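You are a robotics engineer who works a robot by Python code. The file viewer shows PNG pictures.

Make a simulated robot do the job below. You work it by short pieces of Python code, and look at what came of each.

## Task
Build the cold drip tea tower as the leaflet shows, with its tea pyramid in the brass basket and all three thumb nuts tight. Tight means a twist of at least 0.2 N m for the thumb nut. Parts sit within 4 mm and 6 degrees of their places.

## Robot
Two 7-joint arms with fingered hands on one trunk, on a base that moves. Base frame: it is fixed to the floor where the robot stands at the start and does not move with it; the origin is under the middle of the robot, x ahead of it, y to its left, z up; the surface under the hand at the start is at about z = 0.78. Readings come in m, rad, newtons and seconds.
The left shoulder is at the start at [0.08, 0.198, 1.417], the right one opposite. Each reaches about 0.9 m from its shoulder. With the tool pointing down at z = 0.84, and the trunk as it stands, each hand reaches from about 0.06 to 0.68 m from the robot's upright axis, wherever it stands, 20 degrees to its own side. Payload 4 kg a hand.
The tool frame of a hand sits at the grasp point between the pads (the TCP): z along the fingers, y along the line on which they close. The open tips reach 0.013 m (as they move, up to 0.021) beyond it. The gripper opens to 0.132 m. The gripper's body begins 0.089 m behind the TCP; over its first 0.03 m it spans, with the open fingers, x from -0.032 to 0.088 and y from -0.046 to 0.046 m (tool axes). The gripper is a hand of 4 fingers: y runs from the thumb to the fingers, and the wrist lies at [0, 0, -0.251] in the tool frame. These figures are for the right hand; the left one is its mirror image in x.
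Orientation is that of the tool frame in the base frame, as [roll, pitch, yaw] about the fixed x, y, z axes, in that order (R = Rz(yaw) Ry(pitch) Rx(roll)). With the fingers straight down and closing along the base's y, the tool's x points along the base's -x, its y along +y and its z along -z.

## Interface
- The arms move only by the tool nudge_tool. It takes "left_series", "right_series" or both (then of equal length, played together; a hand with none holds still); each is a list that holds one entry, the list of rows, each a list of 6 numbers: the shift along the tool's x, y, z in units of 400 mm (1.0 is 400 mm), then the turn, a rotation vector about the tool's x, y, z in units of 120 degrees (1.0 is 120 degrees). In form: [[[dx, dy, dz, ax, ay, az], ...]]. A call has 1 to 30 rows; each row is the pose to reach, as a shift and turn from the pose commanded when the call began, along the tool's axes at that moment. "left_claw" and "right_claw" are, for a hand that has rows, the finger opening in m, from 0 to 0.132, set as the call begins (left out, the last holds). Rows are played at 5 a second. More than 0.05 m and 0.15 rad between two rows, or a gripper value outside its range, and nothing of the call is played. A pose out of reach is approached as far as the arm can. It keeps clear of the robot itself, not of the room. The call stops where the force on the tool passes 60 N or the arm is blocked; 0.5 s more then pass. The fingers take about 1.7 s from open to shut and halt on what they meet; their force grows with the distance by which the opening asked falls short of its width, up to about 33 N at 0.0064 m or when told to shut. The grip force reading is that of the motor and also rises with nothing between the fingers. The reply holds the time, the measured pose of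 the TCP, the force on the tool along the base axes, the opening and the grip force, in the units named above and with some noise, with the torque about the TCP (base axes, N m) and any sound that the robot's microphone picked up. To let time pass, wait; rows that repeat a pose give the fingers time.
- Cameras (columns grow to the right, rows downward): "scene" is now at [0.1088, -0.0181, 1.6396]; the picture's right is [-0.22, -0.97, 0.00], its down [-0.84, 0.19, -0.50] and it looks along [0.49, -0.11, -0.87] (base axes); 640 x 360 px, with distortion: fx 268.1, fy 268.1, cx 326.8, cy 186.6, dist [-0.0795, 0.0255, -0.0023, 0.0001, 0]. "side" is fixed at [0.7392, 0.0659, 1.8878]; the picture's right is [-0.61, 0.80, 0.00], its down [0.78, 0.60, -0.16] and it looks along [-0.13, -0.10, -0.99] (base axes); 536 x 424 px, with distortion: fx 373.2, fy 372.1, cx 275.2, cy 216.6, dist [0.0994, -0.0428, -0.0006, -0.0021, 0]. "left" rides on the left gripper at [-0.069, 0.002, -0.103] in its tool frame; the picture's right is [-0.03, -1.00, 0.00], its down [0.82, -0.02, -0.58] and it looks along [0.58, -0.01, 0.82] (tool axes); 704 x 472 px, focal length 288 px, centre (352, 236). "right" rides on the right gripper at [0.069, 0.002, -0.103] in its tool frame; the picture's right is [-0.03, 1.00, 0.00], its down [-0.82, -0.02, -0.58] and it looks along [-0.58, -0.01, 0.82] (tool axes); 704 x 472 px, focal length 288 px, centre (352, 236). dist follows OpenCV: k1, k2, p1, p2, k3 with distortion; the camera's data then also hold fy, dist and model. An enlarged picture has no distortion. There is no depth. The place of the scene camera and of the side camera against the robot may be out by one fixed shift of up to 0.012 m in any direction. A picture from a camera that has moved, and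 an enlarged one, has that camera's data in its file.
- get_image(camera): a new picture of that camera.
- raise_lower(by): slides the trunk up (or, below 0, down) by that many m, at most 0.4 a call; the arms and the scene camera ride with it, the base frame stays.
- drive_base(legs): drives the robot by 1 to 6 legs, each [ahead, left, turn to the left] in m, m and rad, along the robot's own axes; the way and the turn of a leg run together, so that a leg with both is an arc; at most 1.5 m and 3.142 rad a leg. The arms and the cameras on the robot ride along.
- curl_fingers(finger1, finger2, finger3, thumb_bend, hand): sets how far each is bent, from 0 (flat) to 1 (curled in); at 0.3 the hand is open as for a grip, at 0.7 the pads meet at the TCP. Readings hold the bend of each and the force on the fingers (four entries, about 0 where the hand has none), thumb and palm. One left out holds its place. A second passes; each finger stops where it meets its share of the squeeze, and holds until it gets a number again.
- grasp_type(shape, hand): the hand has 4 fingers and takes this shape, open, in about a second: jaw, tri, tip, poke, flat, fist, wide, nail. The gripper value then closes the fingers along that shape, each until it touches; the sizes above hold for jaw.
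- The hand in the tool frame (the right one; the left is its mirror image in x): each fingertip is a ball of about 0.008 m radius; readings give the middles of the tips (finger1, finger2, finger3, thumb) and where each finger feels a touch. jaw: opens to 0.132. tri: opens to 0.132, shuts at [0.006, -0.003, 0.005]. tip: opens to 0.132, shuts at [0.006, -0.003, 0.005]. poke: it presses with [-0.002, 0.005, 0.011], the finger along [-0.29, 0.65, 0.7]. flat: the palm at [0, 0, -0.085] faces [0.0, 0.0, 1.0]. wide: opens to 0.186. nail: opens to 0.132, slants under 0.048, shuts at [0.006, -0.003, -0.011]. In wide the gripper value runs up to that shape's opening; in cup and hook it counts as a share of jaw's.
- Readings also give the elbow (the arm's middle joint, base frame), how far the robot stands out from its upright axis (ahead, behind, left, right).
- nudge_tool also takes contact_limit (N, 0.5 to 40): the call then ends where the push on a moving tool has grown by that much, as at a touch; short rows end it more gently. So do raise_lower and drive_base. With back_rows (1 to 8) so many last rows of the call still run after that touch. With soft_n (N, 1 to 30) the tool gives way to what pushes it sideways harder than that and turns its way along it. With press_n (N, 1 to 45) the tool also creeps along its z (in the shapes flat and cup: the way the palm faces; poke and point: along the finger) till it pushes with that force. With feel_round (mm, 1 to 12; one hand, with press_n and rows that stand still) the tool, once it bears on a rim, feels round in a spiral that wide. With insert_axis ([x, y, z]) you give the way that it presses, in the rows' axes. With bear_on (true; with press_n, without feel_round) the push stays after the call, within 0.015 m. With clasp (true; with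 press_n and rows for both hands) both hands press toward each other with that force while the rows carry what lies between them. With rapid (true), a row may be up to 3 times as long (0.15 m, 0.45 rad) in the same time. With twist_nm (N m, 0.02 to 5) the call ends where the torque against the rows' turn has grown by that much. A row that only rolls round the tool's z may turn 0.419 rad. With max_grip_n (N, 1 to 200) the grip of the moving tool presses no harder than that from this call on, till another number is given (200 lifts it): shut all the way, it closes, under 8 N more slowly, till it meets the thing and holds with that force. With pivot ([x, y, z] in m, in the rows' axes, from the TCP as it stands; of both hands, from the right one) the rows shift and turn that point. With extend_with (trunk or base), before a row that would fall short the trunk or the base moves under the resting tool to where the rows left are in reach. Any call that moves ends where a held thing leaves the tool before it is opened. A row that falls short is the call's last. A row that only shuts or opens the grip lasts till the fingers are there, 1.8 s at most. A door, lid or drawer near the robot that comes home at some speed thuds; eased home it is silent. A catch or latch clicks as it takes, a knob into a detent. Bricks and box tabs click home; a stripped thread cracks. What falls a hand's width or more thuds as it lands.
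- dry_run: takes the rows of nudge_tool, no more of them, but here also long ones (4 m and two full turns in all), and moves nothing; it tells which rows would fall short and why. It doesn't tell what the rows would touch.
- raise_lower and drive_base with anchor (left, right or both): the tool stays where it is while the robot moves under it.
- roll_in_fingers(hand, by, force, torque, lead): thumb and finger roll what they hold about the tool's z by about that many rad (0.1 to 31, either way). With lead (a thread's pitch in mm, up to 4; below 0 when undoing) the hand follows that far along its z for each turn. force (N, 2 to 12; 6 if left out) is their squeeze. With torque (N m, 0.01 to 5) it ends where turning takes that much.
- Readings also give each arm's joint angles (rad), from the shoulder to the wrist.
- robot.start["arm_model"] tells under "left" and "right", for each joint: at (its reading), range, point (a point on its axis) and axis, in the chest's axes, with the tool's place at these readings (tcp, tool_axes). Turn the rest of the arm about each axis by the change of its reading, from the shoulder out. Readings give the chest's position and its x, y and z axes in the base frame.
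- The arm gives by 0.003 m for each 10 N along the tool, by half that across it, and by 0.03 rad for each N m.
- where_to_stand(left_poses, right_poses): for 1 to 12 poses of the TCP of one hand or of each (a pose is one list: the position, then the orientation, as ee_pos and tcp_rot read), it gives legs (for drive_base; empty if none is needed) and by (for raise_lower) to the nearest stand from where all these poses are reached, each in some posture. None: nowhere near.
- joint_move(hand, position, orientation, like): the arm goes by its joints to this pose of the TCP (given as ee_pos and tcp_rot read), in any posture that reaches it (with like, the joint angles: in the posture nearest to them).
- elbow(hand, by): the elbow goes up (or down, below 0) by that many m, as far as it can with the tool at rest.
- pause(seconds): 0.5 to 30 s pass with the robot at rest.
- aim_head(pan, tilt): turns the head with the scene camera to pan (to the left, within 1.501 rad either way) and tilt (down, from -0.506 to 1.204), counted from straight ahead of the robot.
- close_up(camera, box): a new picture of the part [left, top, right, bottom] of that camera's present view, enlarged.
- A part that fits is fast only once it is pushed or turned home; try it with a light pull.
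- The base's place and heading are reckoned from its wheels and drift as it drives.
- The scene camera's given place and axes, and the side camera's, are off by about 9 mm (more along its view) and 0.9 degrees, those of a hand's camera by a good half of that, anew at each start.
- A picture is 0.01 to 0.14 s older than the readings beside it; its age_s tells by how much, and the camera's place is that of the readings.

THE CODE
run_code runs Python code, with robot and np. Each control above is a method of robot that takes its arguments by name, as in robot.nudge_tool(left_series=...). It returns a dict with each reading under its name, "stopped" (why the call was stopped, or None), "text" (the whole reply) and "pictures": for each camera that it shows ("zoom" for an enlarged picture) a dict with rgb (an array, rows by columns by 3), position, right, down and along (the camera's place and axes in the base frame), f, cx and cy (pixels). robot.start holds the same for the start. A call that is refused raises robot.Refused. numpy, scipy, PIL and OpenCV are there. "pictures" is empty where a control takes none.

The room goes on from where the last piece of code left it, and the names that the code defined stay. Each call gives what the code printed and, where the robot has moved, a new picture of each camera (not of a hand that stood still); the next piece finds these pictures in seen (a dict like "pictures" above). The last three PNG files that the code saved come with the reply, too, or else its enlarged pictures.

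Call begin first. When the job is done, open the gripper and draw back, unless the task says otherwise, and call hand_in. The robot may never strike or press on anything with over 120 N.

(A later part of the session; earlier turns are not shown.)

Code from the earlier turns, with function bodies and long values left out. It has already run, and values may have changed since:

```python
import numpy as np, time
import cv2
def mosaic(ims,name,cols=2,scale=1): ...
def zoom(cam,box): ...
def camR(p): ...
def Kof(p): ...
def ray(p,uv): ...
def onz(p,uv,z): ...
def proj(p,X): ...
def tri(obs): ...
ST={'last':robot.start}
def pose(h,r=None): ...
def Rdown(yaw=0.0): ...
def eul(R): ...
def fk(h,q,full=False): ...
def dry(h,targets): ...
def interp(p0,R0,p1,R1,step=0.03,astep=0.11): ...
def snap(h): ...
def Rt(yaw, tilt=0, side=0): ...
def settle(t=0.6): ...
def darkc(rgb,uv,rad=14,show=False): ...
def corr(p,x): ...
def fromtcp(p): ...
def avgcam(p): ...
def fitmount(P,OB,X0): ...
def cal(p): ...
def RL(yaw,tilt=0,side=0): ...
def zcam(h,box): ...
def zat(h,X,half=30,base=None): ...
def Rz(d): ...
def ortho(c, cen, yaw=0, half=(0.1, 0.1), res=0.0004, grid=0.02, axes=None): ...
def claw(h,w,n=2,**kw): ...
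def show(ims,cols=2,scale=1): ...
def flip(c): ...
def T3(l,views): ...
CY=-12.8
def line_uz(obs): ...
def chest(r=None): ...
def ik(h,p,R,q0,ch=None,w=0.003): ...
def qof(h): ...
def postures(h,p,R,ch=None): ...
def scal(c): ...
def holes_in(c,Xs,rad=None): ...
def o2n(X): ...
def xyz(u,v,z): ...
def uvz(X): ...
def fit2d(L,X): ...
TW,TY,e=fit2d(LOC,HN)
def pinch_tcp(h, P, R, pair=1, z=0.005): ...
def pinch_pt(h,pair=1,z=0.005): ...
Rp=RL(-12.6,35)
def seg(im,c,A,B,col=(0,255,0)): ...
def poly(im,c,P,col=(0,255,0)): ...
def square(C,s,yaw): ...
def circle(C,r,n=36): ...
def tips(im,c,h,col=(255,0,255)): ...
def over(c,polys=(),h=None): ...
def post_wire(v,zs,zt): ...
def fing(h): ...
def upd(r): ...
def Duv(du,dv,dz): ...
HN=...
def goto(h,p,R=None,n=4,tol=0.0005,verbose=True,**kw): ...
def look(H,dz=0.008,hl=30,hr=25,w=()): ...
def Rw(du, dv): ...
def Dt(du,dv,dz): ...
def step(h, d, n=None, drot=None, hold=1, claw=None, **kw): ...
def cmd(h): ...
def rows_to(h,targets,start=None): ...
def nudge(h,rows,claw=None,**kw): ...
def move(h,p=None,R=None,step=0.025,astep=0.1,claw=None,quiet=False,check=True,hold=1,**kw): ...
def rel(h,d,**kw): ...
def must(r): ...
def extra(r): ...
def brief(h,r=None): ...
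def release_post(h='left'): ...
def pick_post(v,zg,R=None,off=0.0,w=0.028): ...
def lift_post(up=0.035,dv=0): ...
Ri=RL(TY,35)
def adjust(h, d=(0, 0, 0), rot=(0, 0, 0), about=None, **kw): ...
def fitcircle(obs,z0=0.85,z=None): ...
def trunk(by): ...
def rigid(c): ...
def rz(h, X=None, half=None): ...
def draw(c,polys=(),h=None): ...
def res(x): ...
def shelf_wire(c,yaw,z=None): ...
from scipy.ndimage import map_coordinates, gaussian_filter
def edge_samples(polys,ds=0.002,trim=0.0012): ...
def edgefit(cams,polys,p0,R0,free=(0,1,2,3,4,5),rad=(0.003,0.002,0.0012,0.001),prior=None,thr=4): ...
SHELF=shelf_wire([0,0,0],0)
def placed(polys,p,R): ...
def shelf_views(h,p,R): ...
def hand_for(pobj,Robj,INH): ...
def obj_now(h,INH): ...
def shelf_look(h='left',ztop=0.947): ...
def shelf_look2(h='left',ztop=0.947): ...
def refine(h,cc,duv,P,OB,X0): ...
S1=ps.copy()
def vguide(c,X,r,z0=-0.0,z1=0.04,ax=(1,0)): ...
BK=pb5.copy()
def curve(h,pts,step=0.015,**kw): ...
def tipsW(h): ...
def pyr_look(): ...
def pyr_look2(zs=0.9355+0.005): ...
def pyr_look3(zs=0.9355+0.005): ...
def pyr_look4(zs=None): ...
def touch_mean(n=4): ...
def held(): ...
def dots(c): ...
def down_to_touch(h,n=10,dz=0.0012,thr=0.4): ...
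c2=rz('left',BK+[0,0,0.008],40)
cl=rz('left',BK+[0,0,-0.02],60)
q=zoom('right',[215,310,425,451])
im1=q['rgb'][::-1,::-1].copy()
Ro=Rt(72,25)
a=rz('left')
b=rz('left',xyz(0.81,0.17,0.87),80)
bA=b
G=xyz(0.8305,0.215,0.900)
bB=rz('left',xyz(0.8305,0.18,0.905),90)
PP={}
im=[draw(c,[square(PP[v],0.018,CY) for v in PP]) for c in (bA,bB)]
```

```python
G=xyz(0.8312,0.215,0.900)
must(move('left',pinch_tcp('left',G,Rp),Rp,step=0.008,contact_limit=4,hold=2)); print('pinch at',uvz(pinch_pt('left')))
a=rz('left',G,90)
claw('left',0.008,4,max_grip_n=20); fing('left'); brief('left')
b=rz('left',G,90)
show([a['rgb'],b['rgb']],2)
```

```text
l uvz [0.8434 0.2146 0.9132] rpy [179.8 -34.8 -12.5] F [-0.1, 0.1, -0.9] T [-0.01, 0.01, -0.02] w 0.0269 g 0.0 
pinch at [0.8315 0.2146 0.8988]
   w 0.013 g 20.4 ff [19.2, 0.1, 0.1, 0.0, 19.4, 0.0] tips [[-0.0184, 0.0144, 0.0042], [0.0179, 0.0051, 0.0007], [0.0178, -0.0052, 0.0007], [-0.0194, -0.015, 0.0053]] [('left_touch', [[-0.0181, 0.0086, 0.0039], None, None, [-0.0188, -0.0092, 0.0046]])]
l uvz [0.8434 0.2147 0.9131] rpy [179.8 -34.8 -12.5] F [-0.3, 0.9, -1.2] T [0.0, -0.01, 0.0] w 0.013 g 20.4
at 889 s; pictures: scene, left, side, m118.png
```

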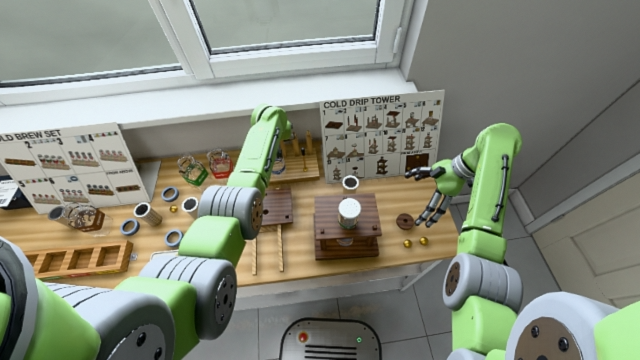

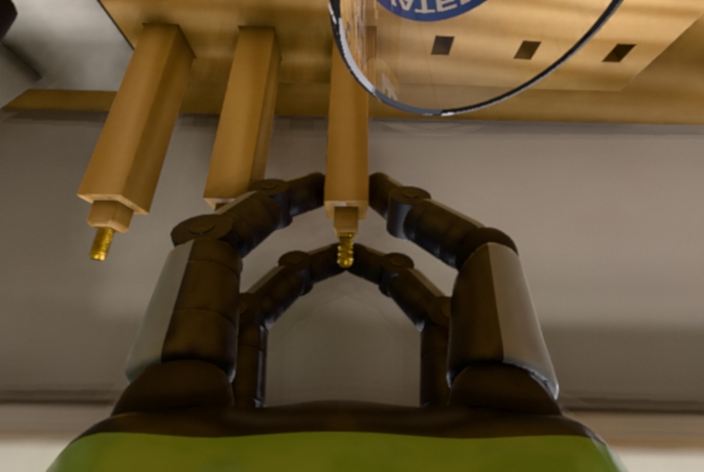

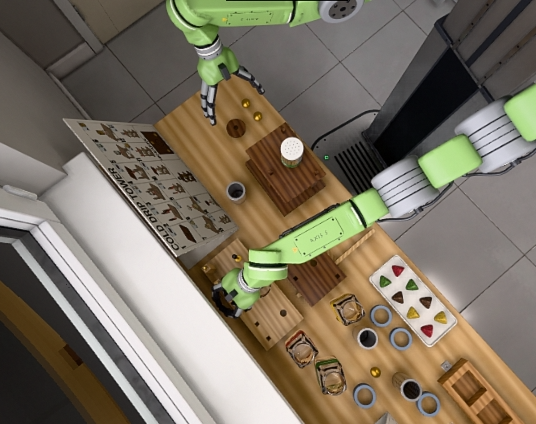

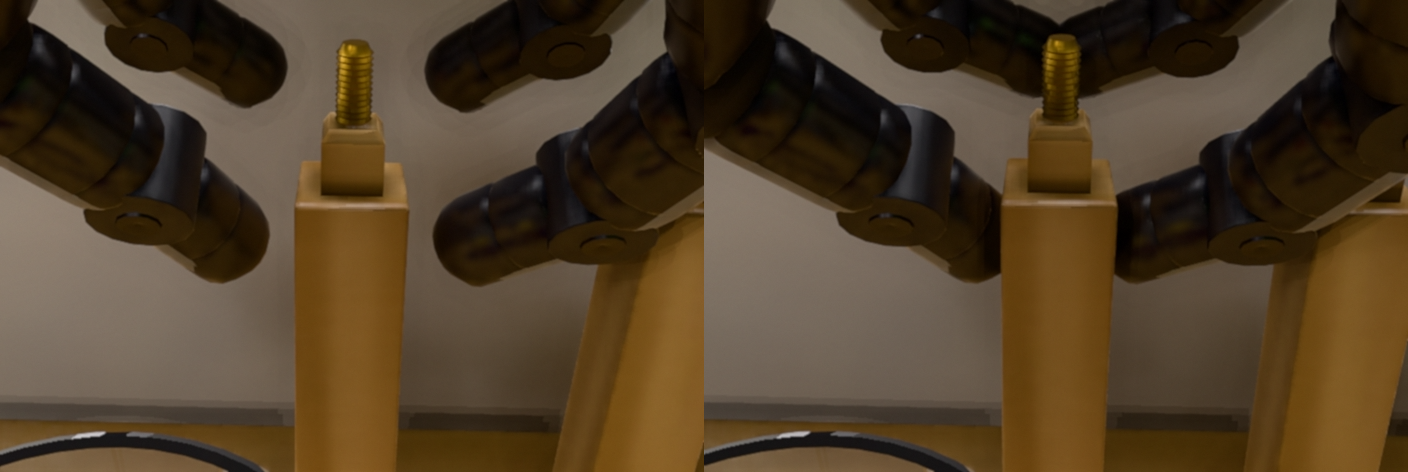

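```python
pPick,RPick=cmd('left')
must(rel('left',Duv(0,0,0.035),step=0.006,contact_limit=8))
a=rz('left'); b=rz('left',xyz(0.8305,0.215,0.83),60)
show([a['rgb'],b['rgb']],2)
```

```text
l uvz [0.8441 0.2151 0.9492] rpy [179.8 -34.8 -12.5] F [0.6, 0.0, -0.6] T [0.03, -0.01, 0.02] w 0.013 g 19.9
at 891 s; pictures: scene, left, side, m119.png
```

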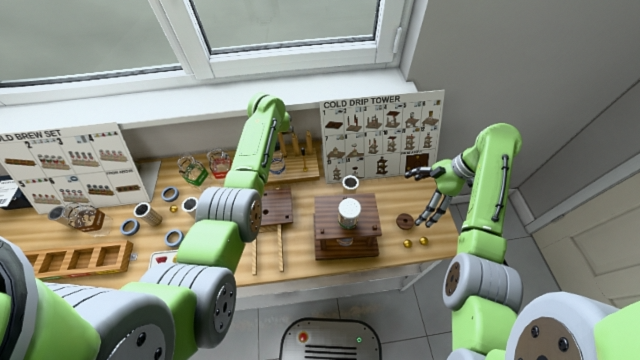

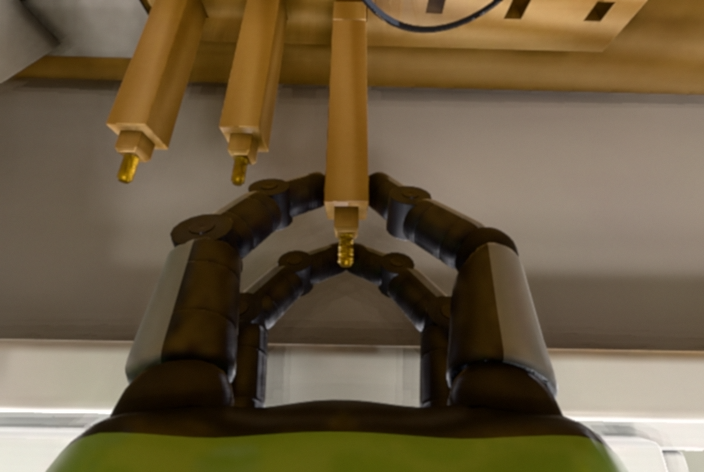

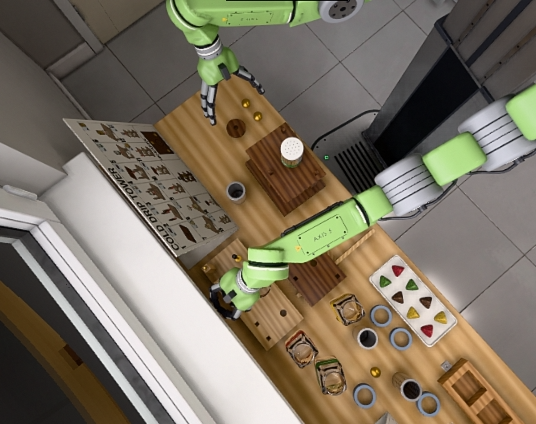

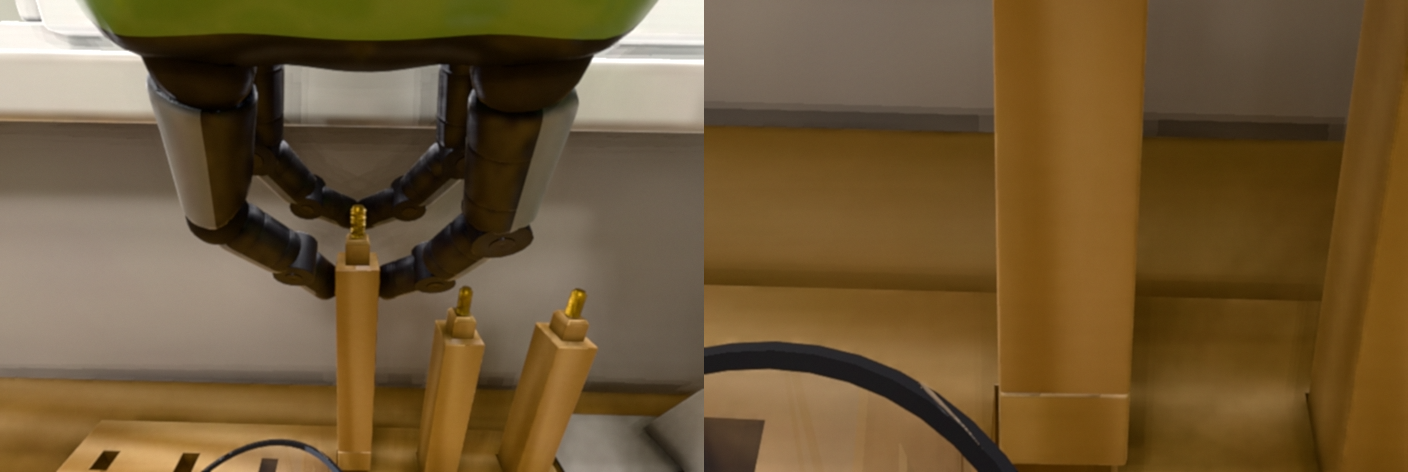

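```python
def onplane(c,uv,X0,n):
    A=onz(c,uv,c['position'][2]-0.1); d=A-c['position']; t=np.dot(X0-c['position'],n)/np.dot(d,n); return c['position']+t*d
print(uvz(onplane(b,(360,464),xyz(0.8215,0.2,0.9),Duv(1,0,0))),uvz(onplane(b,(360,394),xyz(0.8215,0.2,0.9),Duv(1,0,0))))
print(uvz(onplane(a,(358,267),xyz(0.8215,0.2,0.9),Duv(1,0,0))))
must(rel('left',Duv(-0.024,0,0.010),step=0.01,quiet=True)); must(rel('left',Duv(0,0,0.11),step=0.02,quiet=True))
must(rel('left',Duv(-0.13,0,0.02)))
TEN=[np.r_[h[:2]+(S1-TW)[:2],0.948] for h in HN]
for k in (2,0,1):
    print(k,dry('left',[(pinch_tcp('left',TEN[k]+[0,0,0.14],Ri),Ri),(pinch_tcp('left',TEN[k]+[0,0,0.095],Ri),Ri)]))
```

```text
[0.8215 0.2134 0.8217] [0.8215 0.2137 0.8365]
[0.8215 0.2143 0.9472]
l uvz [0.6882 0.2149 1.088 ] rpy [179.7 -34.8 -12.5] F [-0.8, -0.6, -0.8] T [0.01, 0.02, -0.01] w 0.0129 g 20.4 
2 every row is in reach
0 every row is in reach
1 every row is in reach
at 896 s; pictures: scene, left, side
```

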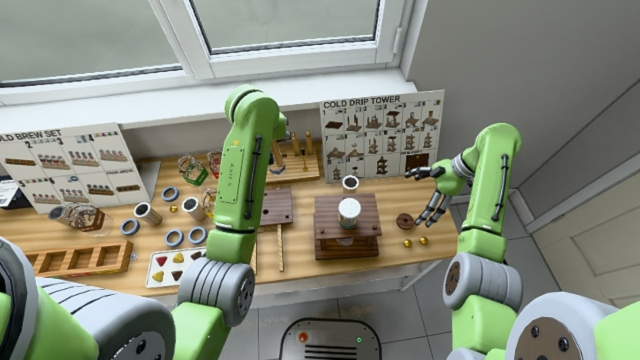

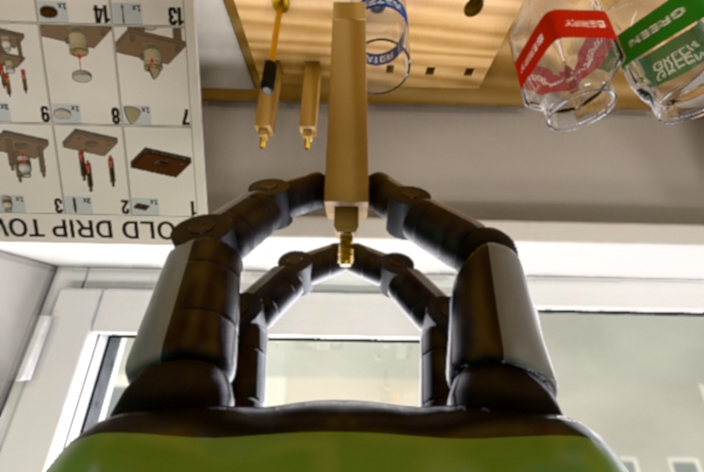

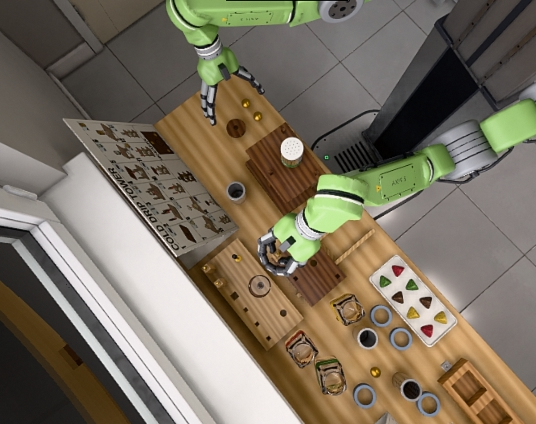

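```python
LP=0.1145
def post_to(k,dz,R=None,via=None,step=0.018):
    R=Ri if R is None else R
    pts=[] if via is None else [(pinch_tcp('left',v_,R),R) for v_ in via]
    return must(curve('left',pts+[(pinch_tcp('left',TEN[k]+[0,0,LP+dz],R),R)],step=step))
post_to(2,0.018,via=[xyz(0.60,0.12,0.98+LP)])
post_to(2,0.006,step=0.004)
def vplane(c,X,half=(0.022,0.03),res=0.0001,grid=0.005,hdg=None):
    d=X-c['position']; d[2]=0; d/=np.linalg.norm(d)
    if hdg is not None: d=Rz(hdg)[:,0]
    left=np.cross([0,0,1],d)
    return ortho(c,X,0,half=half,res=res,grid=grid,axes=(np.array([0,0,1.]),left)),left,np.degrees(np.arctan2(d[1],d[0]))-TY
def tenon_view(k,half=32,h='right',dz=0.004):
    X=TEN[k]+[0,0,dz]; c=rz(h,X,half); o,left,ang=vplane(c,X)
    print('view heading in tower axes',round(ang,1),'dist',np.linalg.norm(X-c['position']).round(3))
    return c,o,left
c,o,left=tenon_view(2)
show([c['rgb'],o,rz('left')['rgb']],2)
```

```text
l uvz [0.5528 0.0289 1.0945] rpy [-179.8  -35.1  -15.9] F [0.4, -0.4, 0.0] T [0.01, 0.01, -0.02] w 0.0129 g 20.0 
l uvz [0.552  0.0277 1.0835] rpy [-179.7  -35.1  -16. ] F [0.1, -0.3, -0.4] T [-0.02, 0.01, -0.01] w 0.0129 g 20.1 
view heading in tower axes 83.4 dist 0.327
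at 900 s; pictures: scene, left, side, m120.png
```

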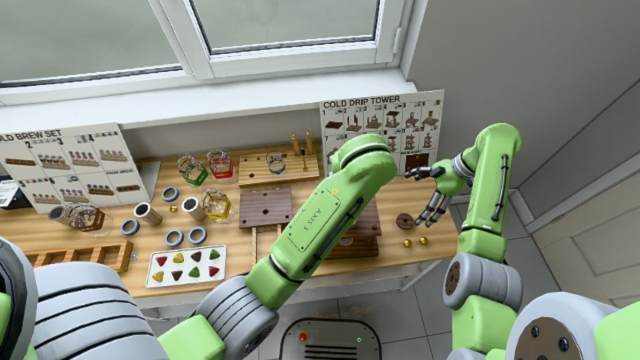

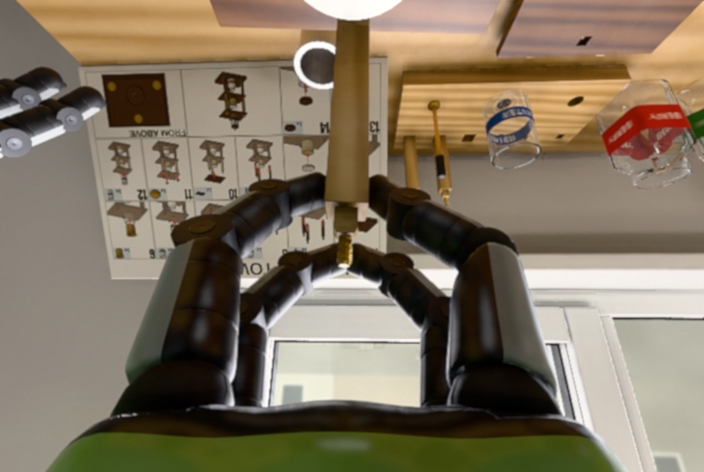

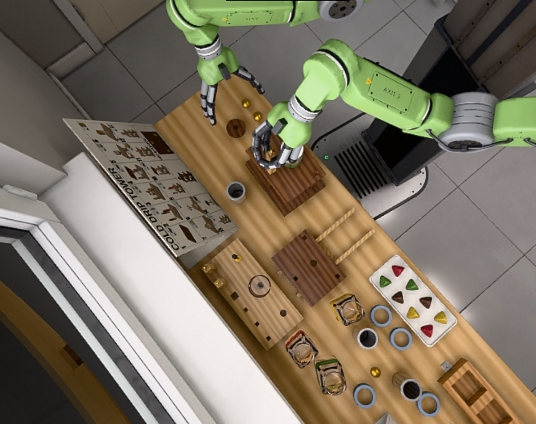

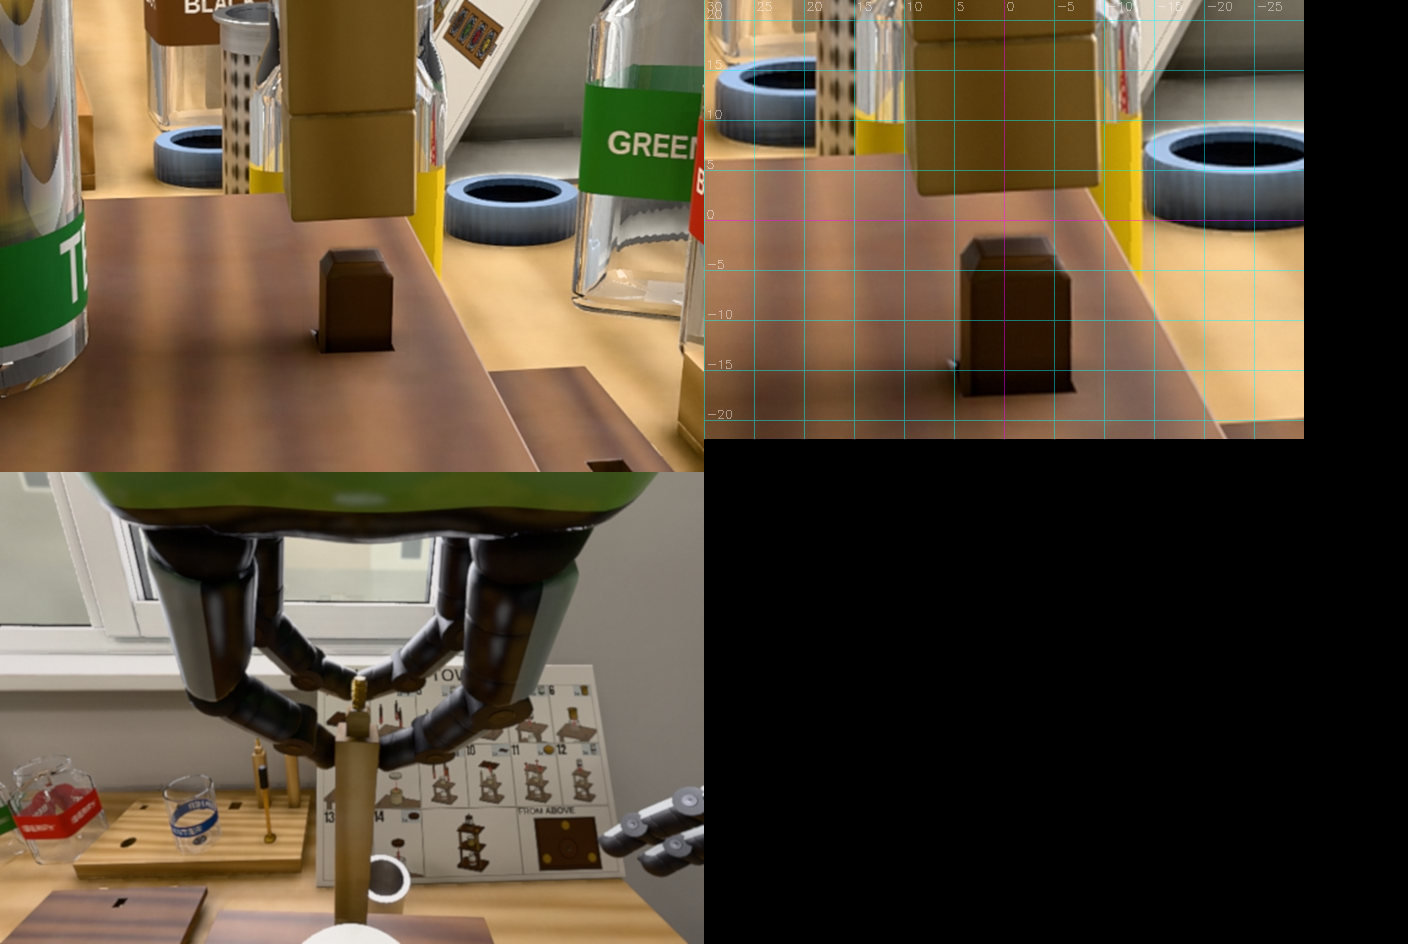

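```python
adjust('left',(1.5,0,-4.5))
c1,o1,l1=tenon_view(2)
OB1=(xyz(0.50,-0.17,0.97),Rt(72,25)); OB2=(xyz(0.385,-0.125,0.985),Rt(CY+42,25))
print(dry('right',[(xyz(0.44,-0.17,0.985),Rt(CY+65,25)),OB2]))
must(curve('right',[(xyz(0.44,-0.17,0.985),Rt(CY+65,25)),OB2],step=0.015)); settle()
c2,o2,l2=tenon_view(2)
show([c1['rgb'],o1,c2['rgb'],o2],2)
```

```text
l uvz [0.5527 0.0288 1.0779] rpy [-179.8  -35.1  -15.9] F [-0.7, 0.4, 0.7] T [0.0, -0.03, -0.04] w 0.013 g 20.2 
view heading in tower axes 83.4 dist 0.327
every row is in reach
  >> stops so far: 1
r uvz [ 0.4285 -0.1603  0.9849] rpy [-179.8   25.4 -133.4] F [-0.5, -0.5, -0.4] T [-0.01, 0.0, 0.02] w 0.1317 g 0.2 STOP stopped in row 8 (right hand): the arm was blocked (arm near the robot's bo
Traceback (most recent call last):
  File "code144", line 5, in <module>
    must(curve('right',[(xyz(0.44,-0.17,0.985),Rt(CY+65,25)),OB2],step=0.015)); settle()
    ~~~~^^^^^^^^^^^^^^^^^^^^^^^^^^^^^^^^^^^^^^^^^^^^^^^^^^^^^^^^^^^^^^^^^^^^^^
  File "code36", line 36, in must
    if r['stopped']: raise RuntimeError(r['stopped'])
                     ^^^^^^^^^^^^^^^^^^^^^^^^^^^^^^^^
RuntimeError: stopped in row 8 (right hand): the arm was blocked (arm near the robot's body); the commanded pose is now the measured one
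at 904 s; pictures: scene, right, left, side, 1405_zoom.png
```

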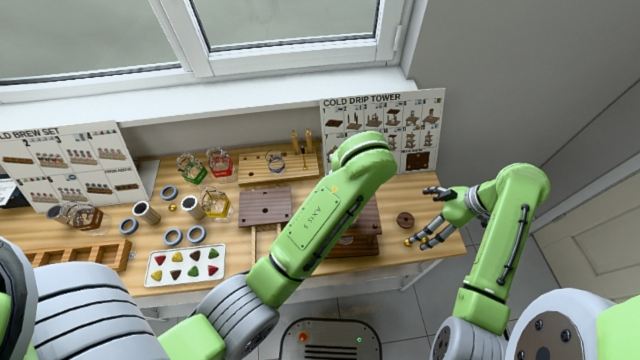

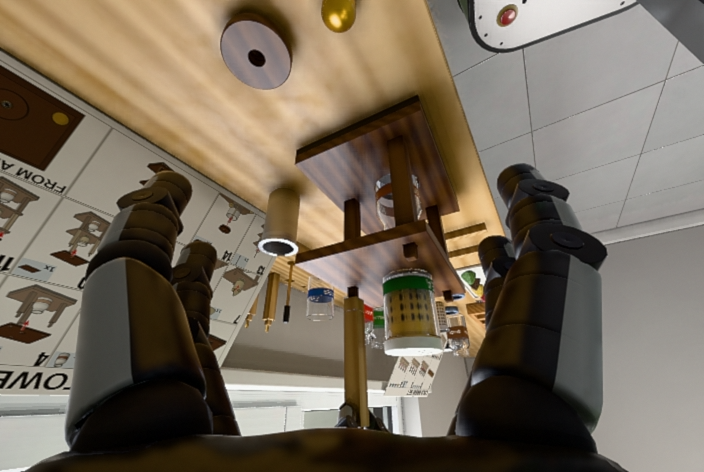

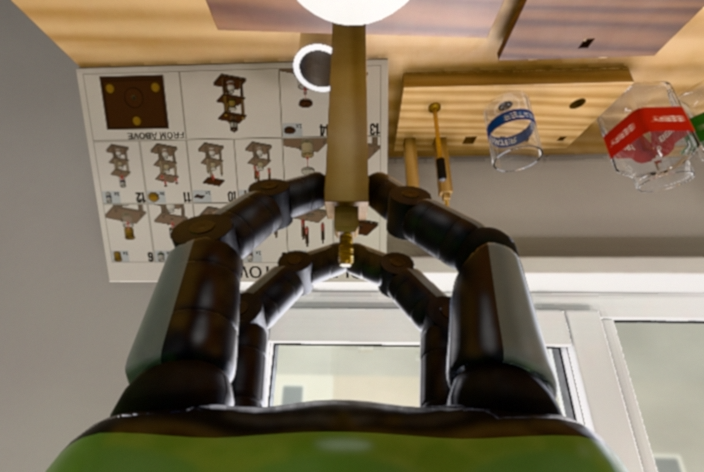

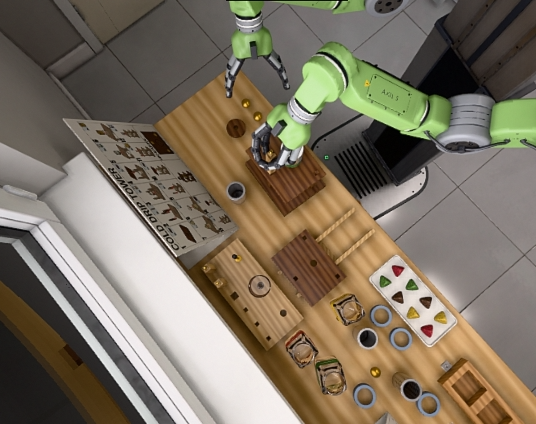

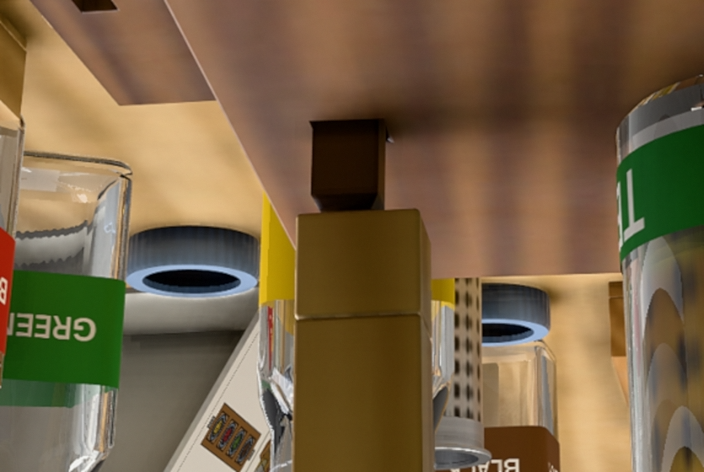

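```python
OB2=(cmd('right')[0].copy(),cmd('right')[1].copy()); settle()
c2,o2,l2=tenon_view(2)
show([c1['rgb'],o1,c2['rgb'],o2],2); brief('left')
```

```text
view heading in tower axes 62.1 dist 0.347
l uvz [0.5522 0.0273 1.0787] rpy [-179.8  -35.1  -15.9] F [0.1, 0.5, -0.4] T [0.01, 0.0, 0.0] w 0.013 g 19.8
at 904 s; pictures: scene, side, m121.png
```

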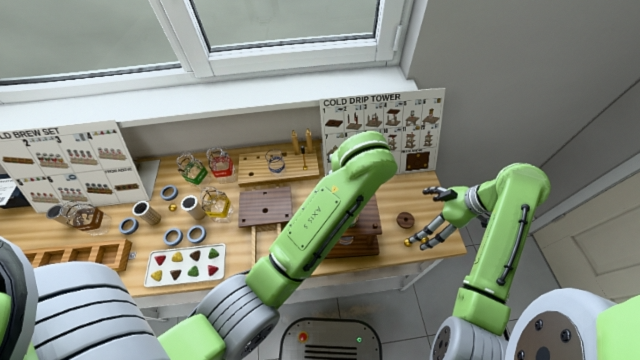

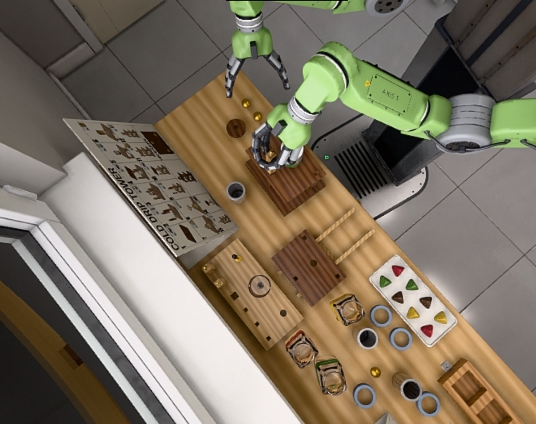

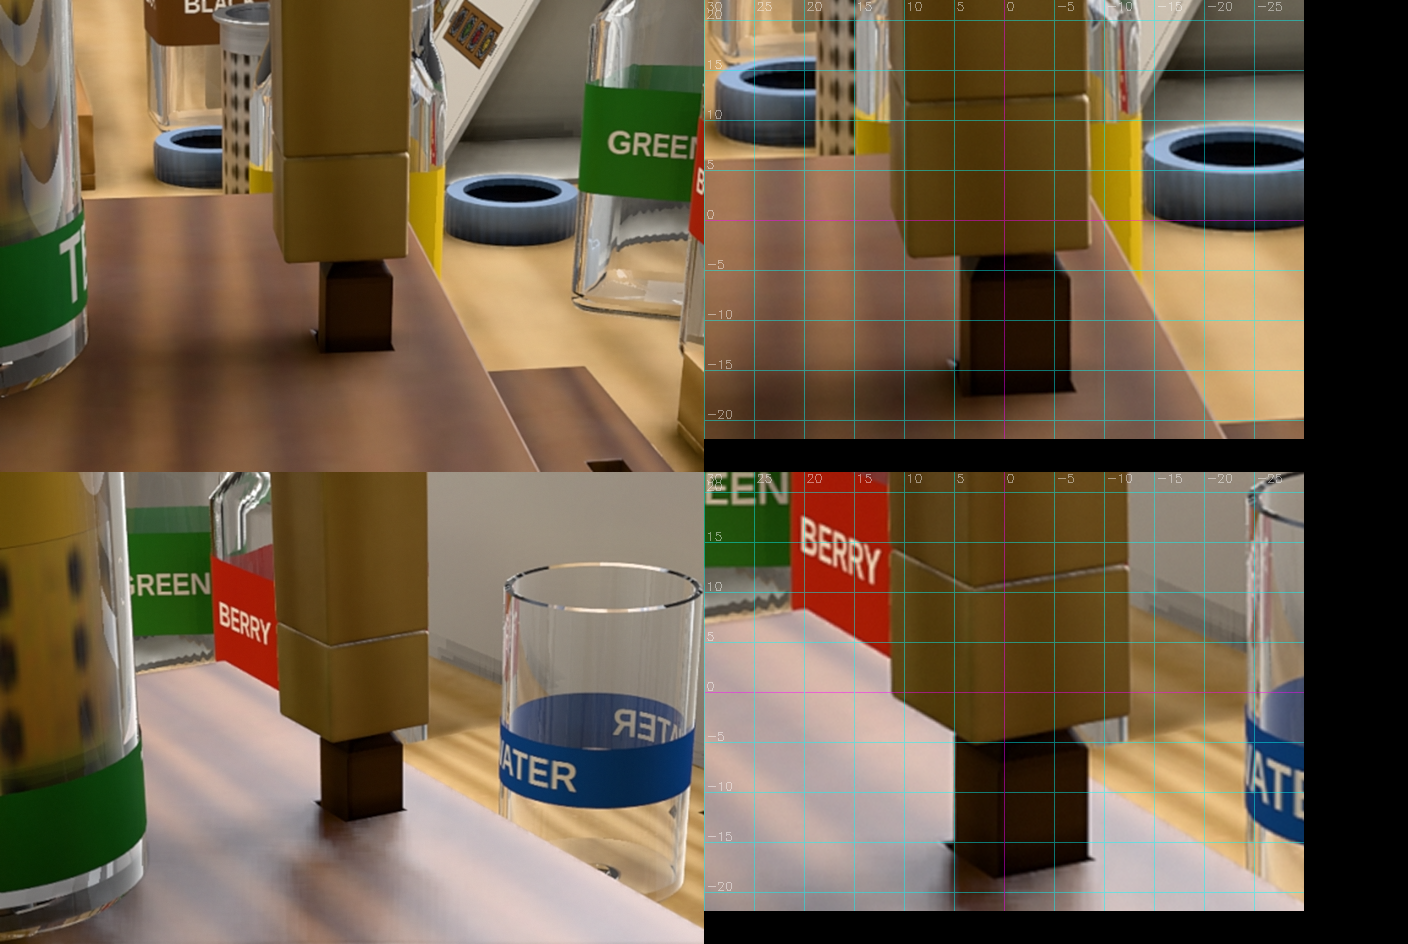

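```python
print(SHELF if len(str(SHELF))<900 else [len(s) for s in SHELF])
cl=rz('left')
q=zoom('left',[195,0,515,214]); q=dict(q); q['hand']='left'; q=flip(rigid(q))
o=ortho(q,np.r_[TEN[2][:2],0.935],TY,half=(0.03,0.1),res=0.00015,grid=0.005)
show([cv2.resize(q['rgb'],None,fx=1.9,fy=1.9,interpolation=cv2.INTER_CUBIC),o],1)
```

```text
[4, 36, 4, 4, 4]
at 904 s; pictures: m122.png
```

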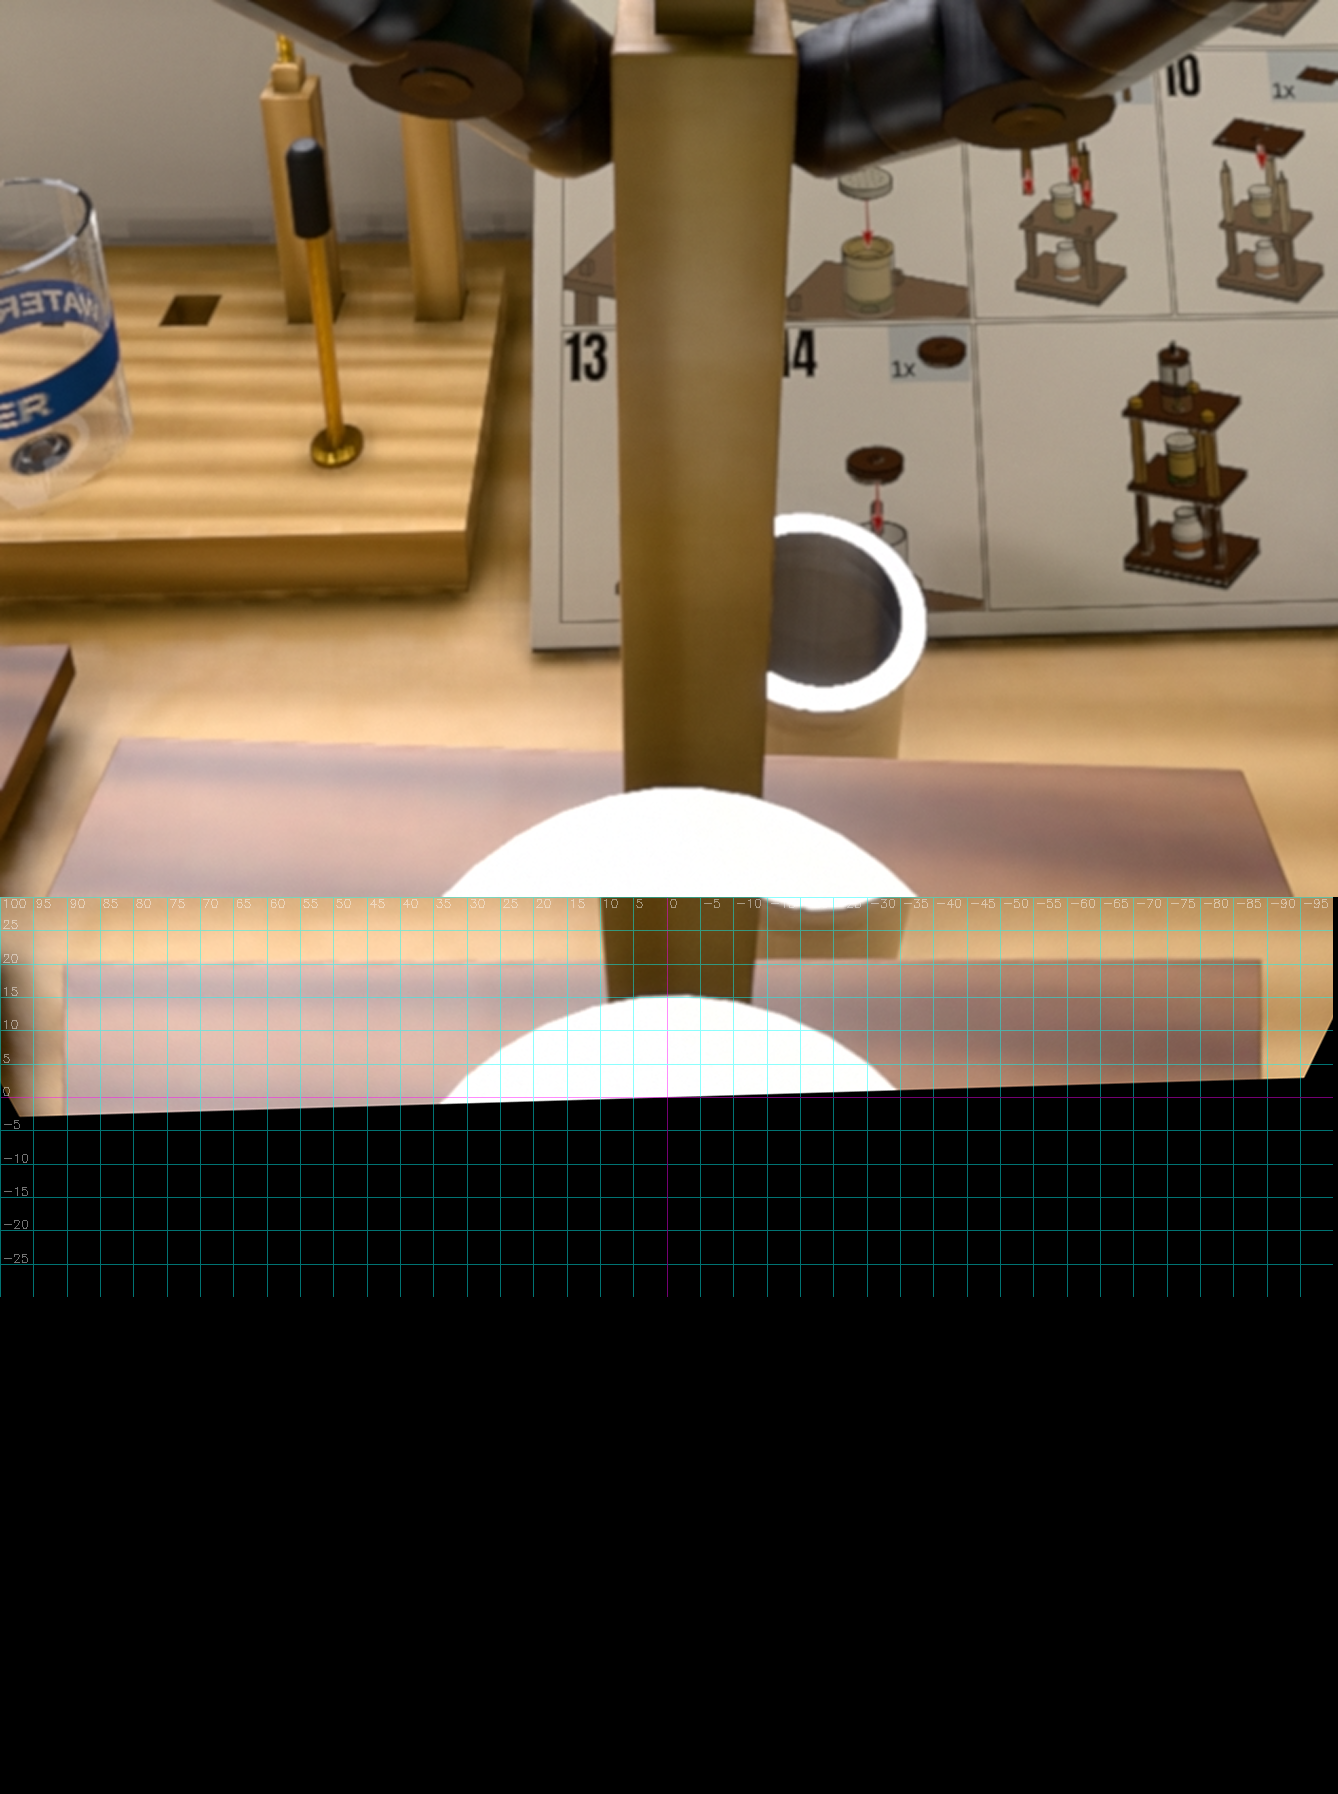

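```python
def pair_edges(img,rows,x0,W,res,half1,span=6,tol=0.5):
    # img rectified, columns run from +half1 (mm) to -half1; returns (middle, width) in mm
    g=gaussian_filter(img[rows[0]:rows[1]].astype(float),(2,1.2,0)); d=np.linalg.norm(g[:,2:]-g[:,:-2],axis=2); pr=np.r_[0,np.mean(np.sqrt(d),0),0]
    xs=half1-res*np.arange(len(pr)); f=lambda x: np.interp(-x,-xs,pr); best=(-1,)
    for m in np.arange(x0-span,x0+span,0.05):
        for w in np.arange(W-tol,W+tol+1e-6,0.1):
            s=f(m+w/2)*f(m-w/2)
            if s>best[0]: best=(s,m,w)
    return best[1],best[2]
def side_offset(k,h='right',half=32,zp=(2,9),zt=(-14,-8),xp=0):
    X=TEN[k]+[0,0,0.004]; c=rz(h,X,half); o,left,ang=vplane(c,X,grid=0); a=np.radians(ang); s=abs(np.cos(a))+abs(np.sin(a))
    row=lambda z:(int((22-z[1])*10),int((22-z[0])*10))
    mt,wt=pair_edges(o,row(zt),0,10*s,0.1,30,span=4); mp,wp=pair_edges(o,row(zp),mt+xp,18*s,0.1,30,span=4)
    im=o.copy()
    for m,w,z,col in((mt,wt,zt,(0,255,0)),(mp,wp,zp,(255,0,0))):
        for e in(m-w/2,m+w/2): cv2.line(im,(int(round((30-e)*10)),row(z)[0]),(int(round((30-e)*10)),row(z)[1]),col,1)
    print('view %.1f: post-tenon %.2f (tenon %.2f w %.1f, post w %.1f)'%(ang,mp-mt,mt,wt,wp))
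    return mp-mt,a,im
def backC_v():
    q=dict(zoom('left',[195,0,515,214])); q['hand']='left'; q=flip(rigid(q)); X=np.r_[TEN[2][:2],0.935]
    o=ortho(q,X,TY,half=(0.04,0.1),res=0.0002,grid=0)
    ms,ws=pair_edges(o,(int((40-17)*5),int((40-6)*5)),0,180,0.2,100,span=5,tol=2)
    Xp=np.r_[(TEN[2]+Dt(-0.009,0,0))[:2],0.985]; op=ortho(q,Xp,0,half=(0.01,0.02),res=0.0001,grid=0,axes=(np.array([0,0,1.]),Dt(0,1,0)))
    mp,wp=pair_edges(op,(20,150),0,18,0.1,20,span=5,tol=1.2)
    print('left cam: shelf mid %.2f w %.1f, post %.2f w %.1f -> dv %.2f'%(ms,ws,mp,wp,mp-ms)); return mp-ms
d2,a2,im0=side_offset(2); dv=backC_v()
adjust('left',(2.9,2.8,0.8)); settle()
d2,a2,im=side_offset(2); dv=backC_v(); du=(np.cos(a2)*dv-d2)/np.sin(a2); print('du,dv',du,dv)
show([im0,im],2)
```

```text
view 62.1: post-tenon 1.20 (tenon -1.70 w 13.4, post w 23.8)
left cam: shelf mid 0.50 w 179.4, post -1.40 w 17.4 -> dv -1.90
  >> stops so far: 1
l uvz [0.5551 0.0303 1.079 ] rpy [-179.8  -35.1  -15.9] F [-0.8, 0.6, -0.9] T [0.01, -0.02, -0.02] w 0.013 g 20.1 
view 62.1: post-tenon -0.35 (tenon -1.55 w 13.3, post w 23.8)
left cam: shelf mid 0.40 w 179.6, post 0.95 w 17.1 -> dv 0.55
du,dv 0.6873924889005961 0.549999999999998
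at 906 s; pictures: scene, left, side, m123.png
```

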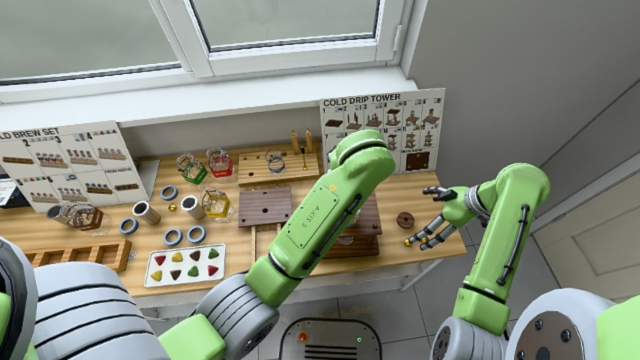

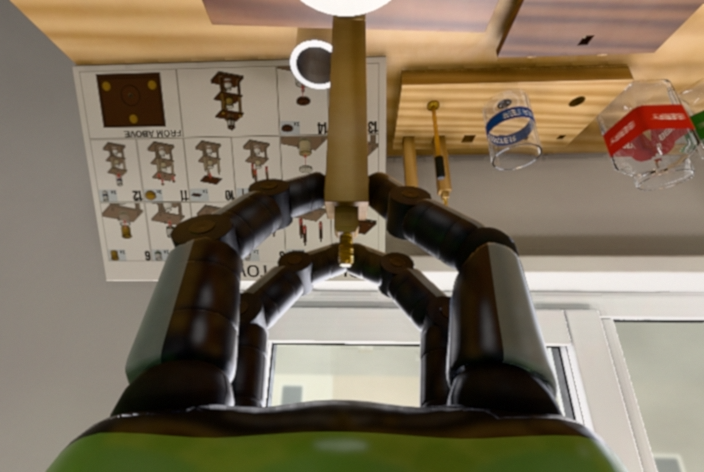

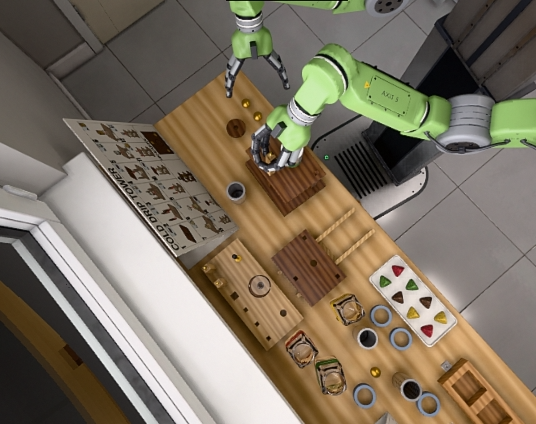

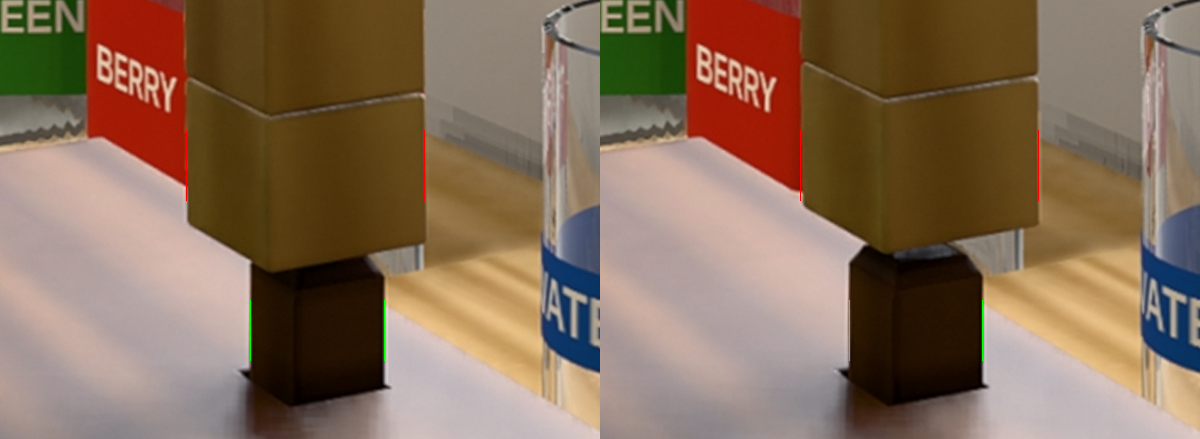

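```python
z0=pose('left')[0][2]
r=rel('left',[0,0,-0.019],step=0.0013,hold=1,check=False,contact_limit=4); print('went down',round((z0-pose('left')[0][2])*1000,1))
c,o,_=tenon_view(2)
show([c['rgb'],o],2)
```

```text
>> stops so far: 1
l uvz [0.557  0.0301 1.0629] rpy [-179.8  -35.1  -15.9] F [0.9, -0.7, 0.3] T [0.06, 0.01, -0.01] w 0.013 g 19.4 STOP stopped in row 16 (left hand): the force on the tool changed by as much as 
went down 16.1
view heading in tower axes 62.1 dist 0.347
at 910 s; pictures: scene, left, side, m124.png
```

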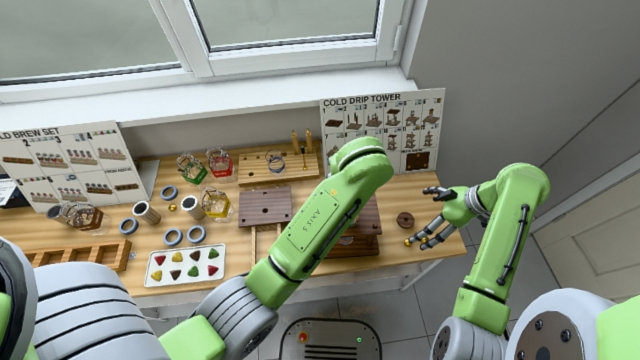

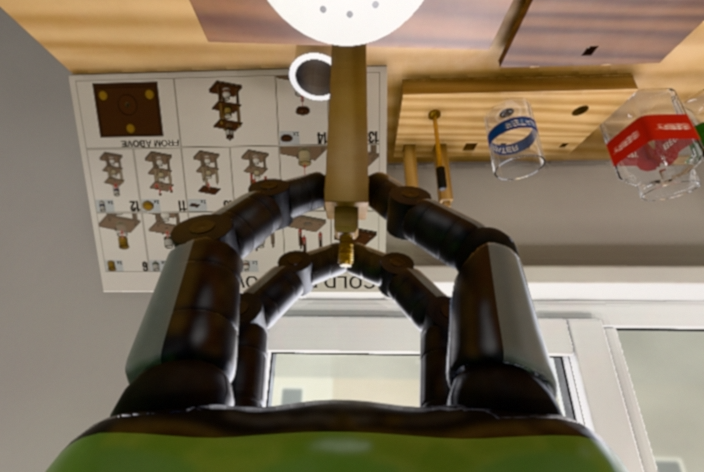

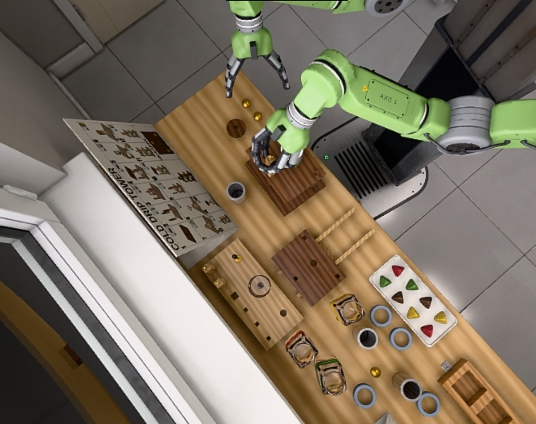

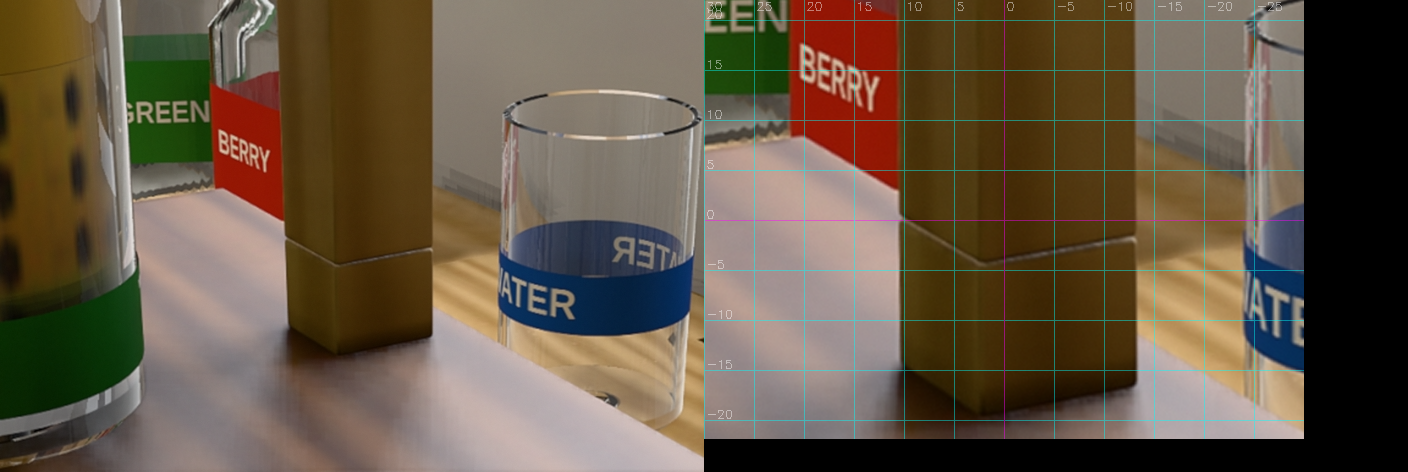

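```python
def release_post2():
    claw('left',0.034,6); p,R=cmd('left'); must(move('left',p-R[:,2]*0.03,step=0.008,contact_limit=4,quiet=True)); must(rel('left',[0,0,0.03],step=0.015,quiet=True))
release_post2()
c=rz('right',TEN[2]+[0,0,0.06],90)
G=xyz(0.8312,0.165,0.900)
must(curve('left',[(pinch_tcp('left',xyz(0.60,0.15,1.10),Rp),Rp),(pinch_tcp('left',xyz(0.70,0.17,1.03),Rp),Rp)],step=0.02))
claw('left',0.028,1)
must(move('left',pinch_tcp('left',G-Rp[:,2]*0.06,Rp),Rp,step=0.012,hold=2))
bB=rz('left',xyz(0.8305,0.15,0.905),90)
im=draw(bB,[square(xyz(0.8312,v,0.908),0.018,CY) for v in (0.165,0.115)])
show([c['rgb'],im,rz('left')['rgb']],2)
```

```text
>> stops so far: 1
  >> stops so far: 1
  >> stops so far: 1
l uvz [0.7085 0.1698 1.0477] rpy [179.9 -35.  -12.5] F [0.2, -0.2, 0.4] T [0.02, 0.03, 0.0] w 0.0342 g 0.1 
  >> stops so far: 1
l uvz [0.8068 0.1651 0.9644] rpy [179.7 -35.1 -12.5] F [0.1, -0.1, -0.1] T [-0.02, -0.04, -0.01] w 0.0271 g 0.0
at 922 s; pictures: scene, left, side, m125.png
```

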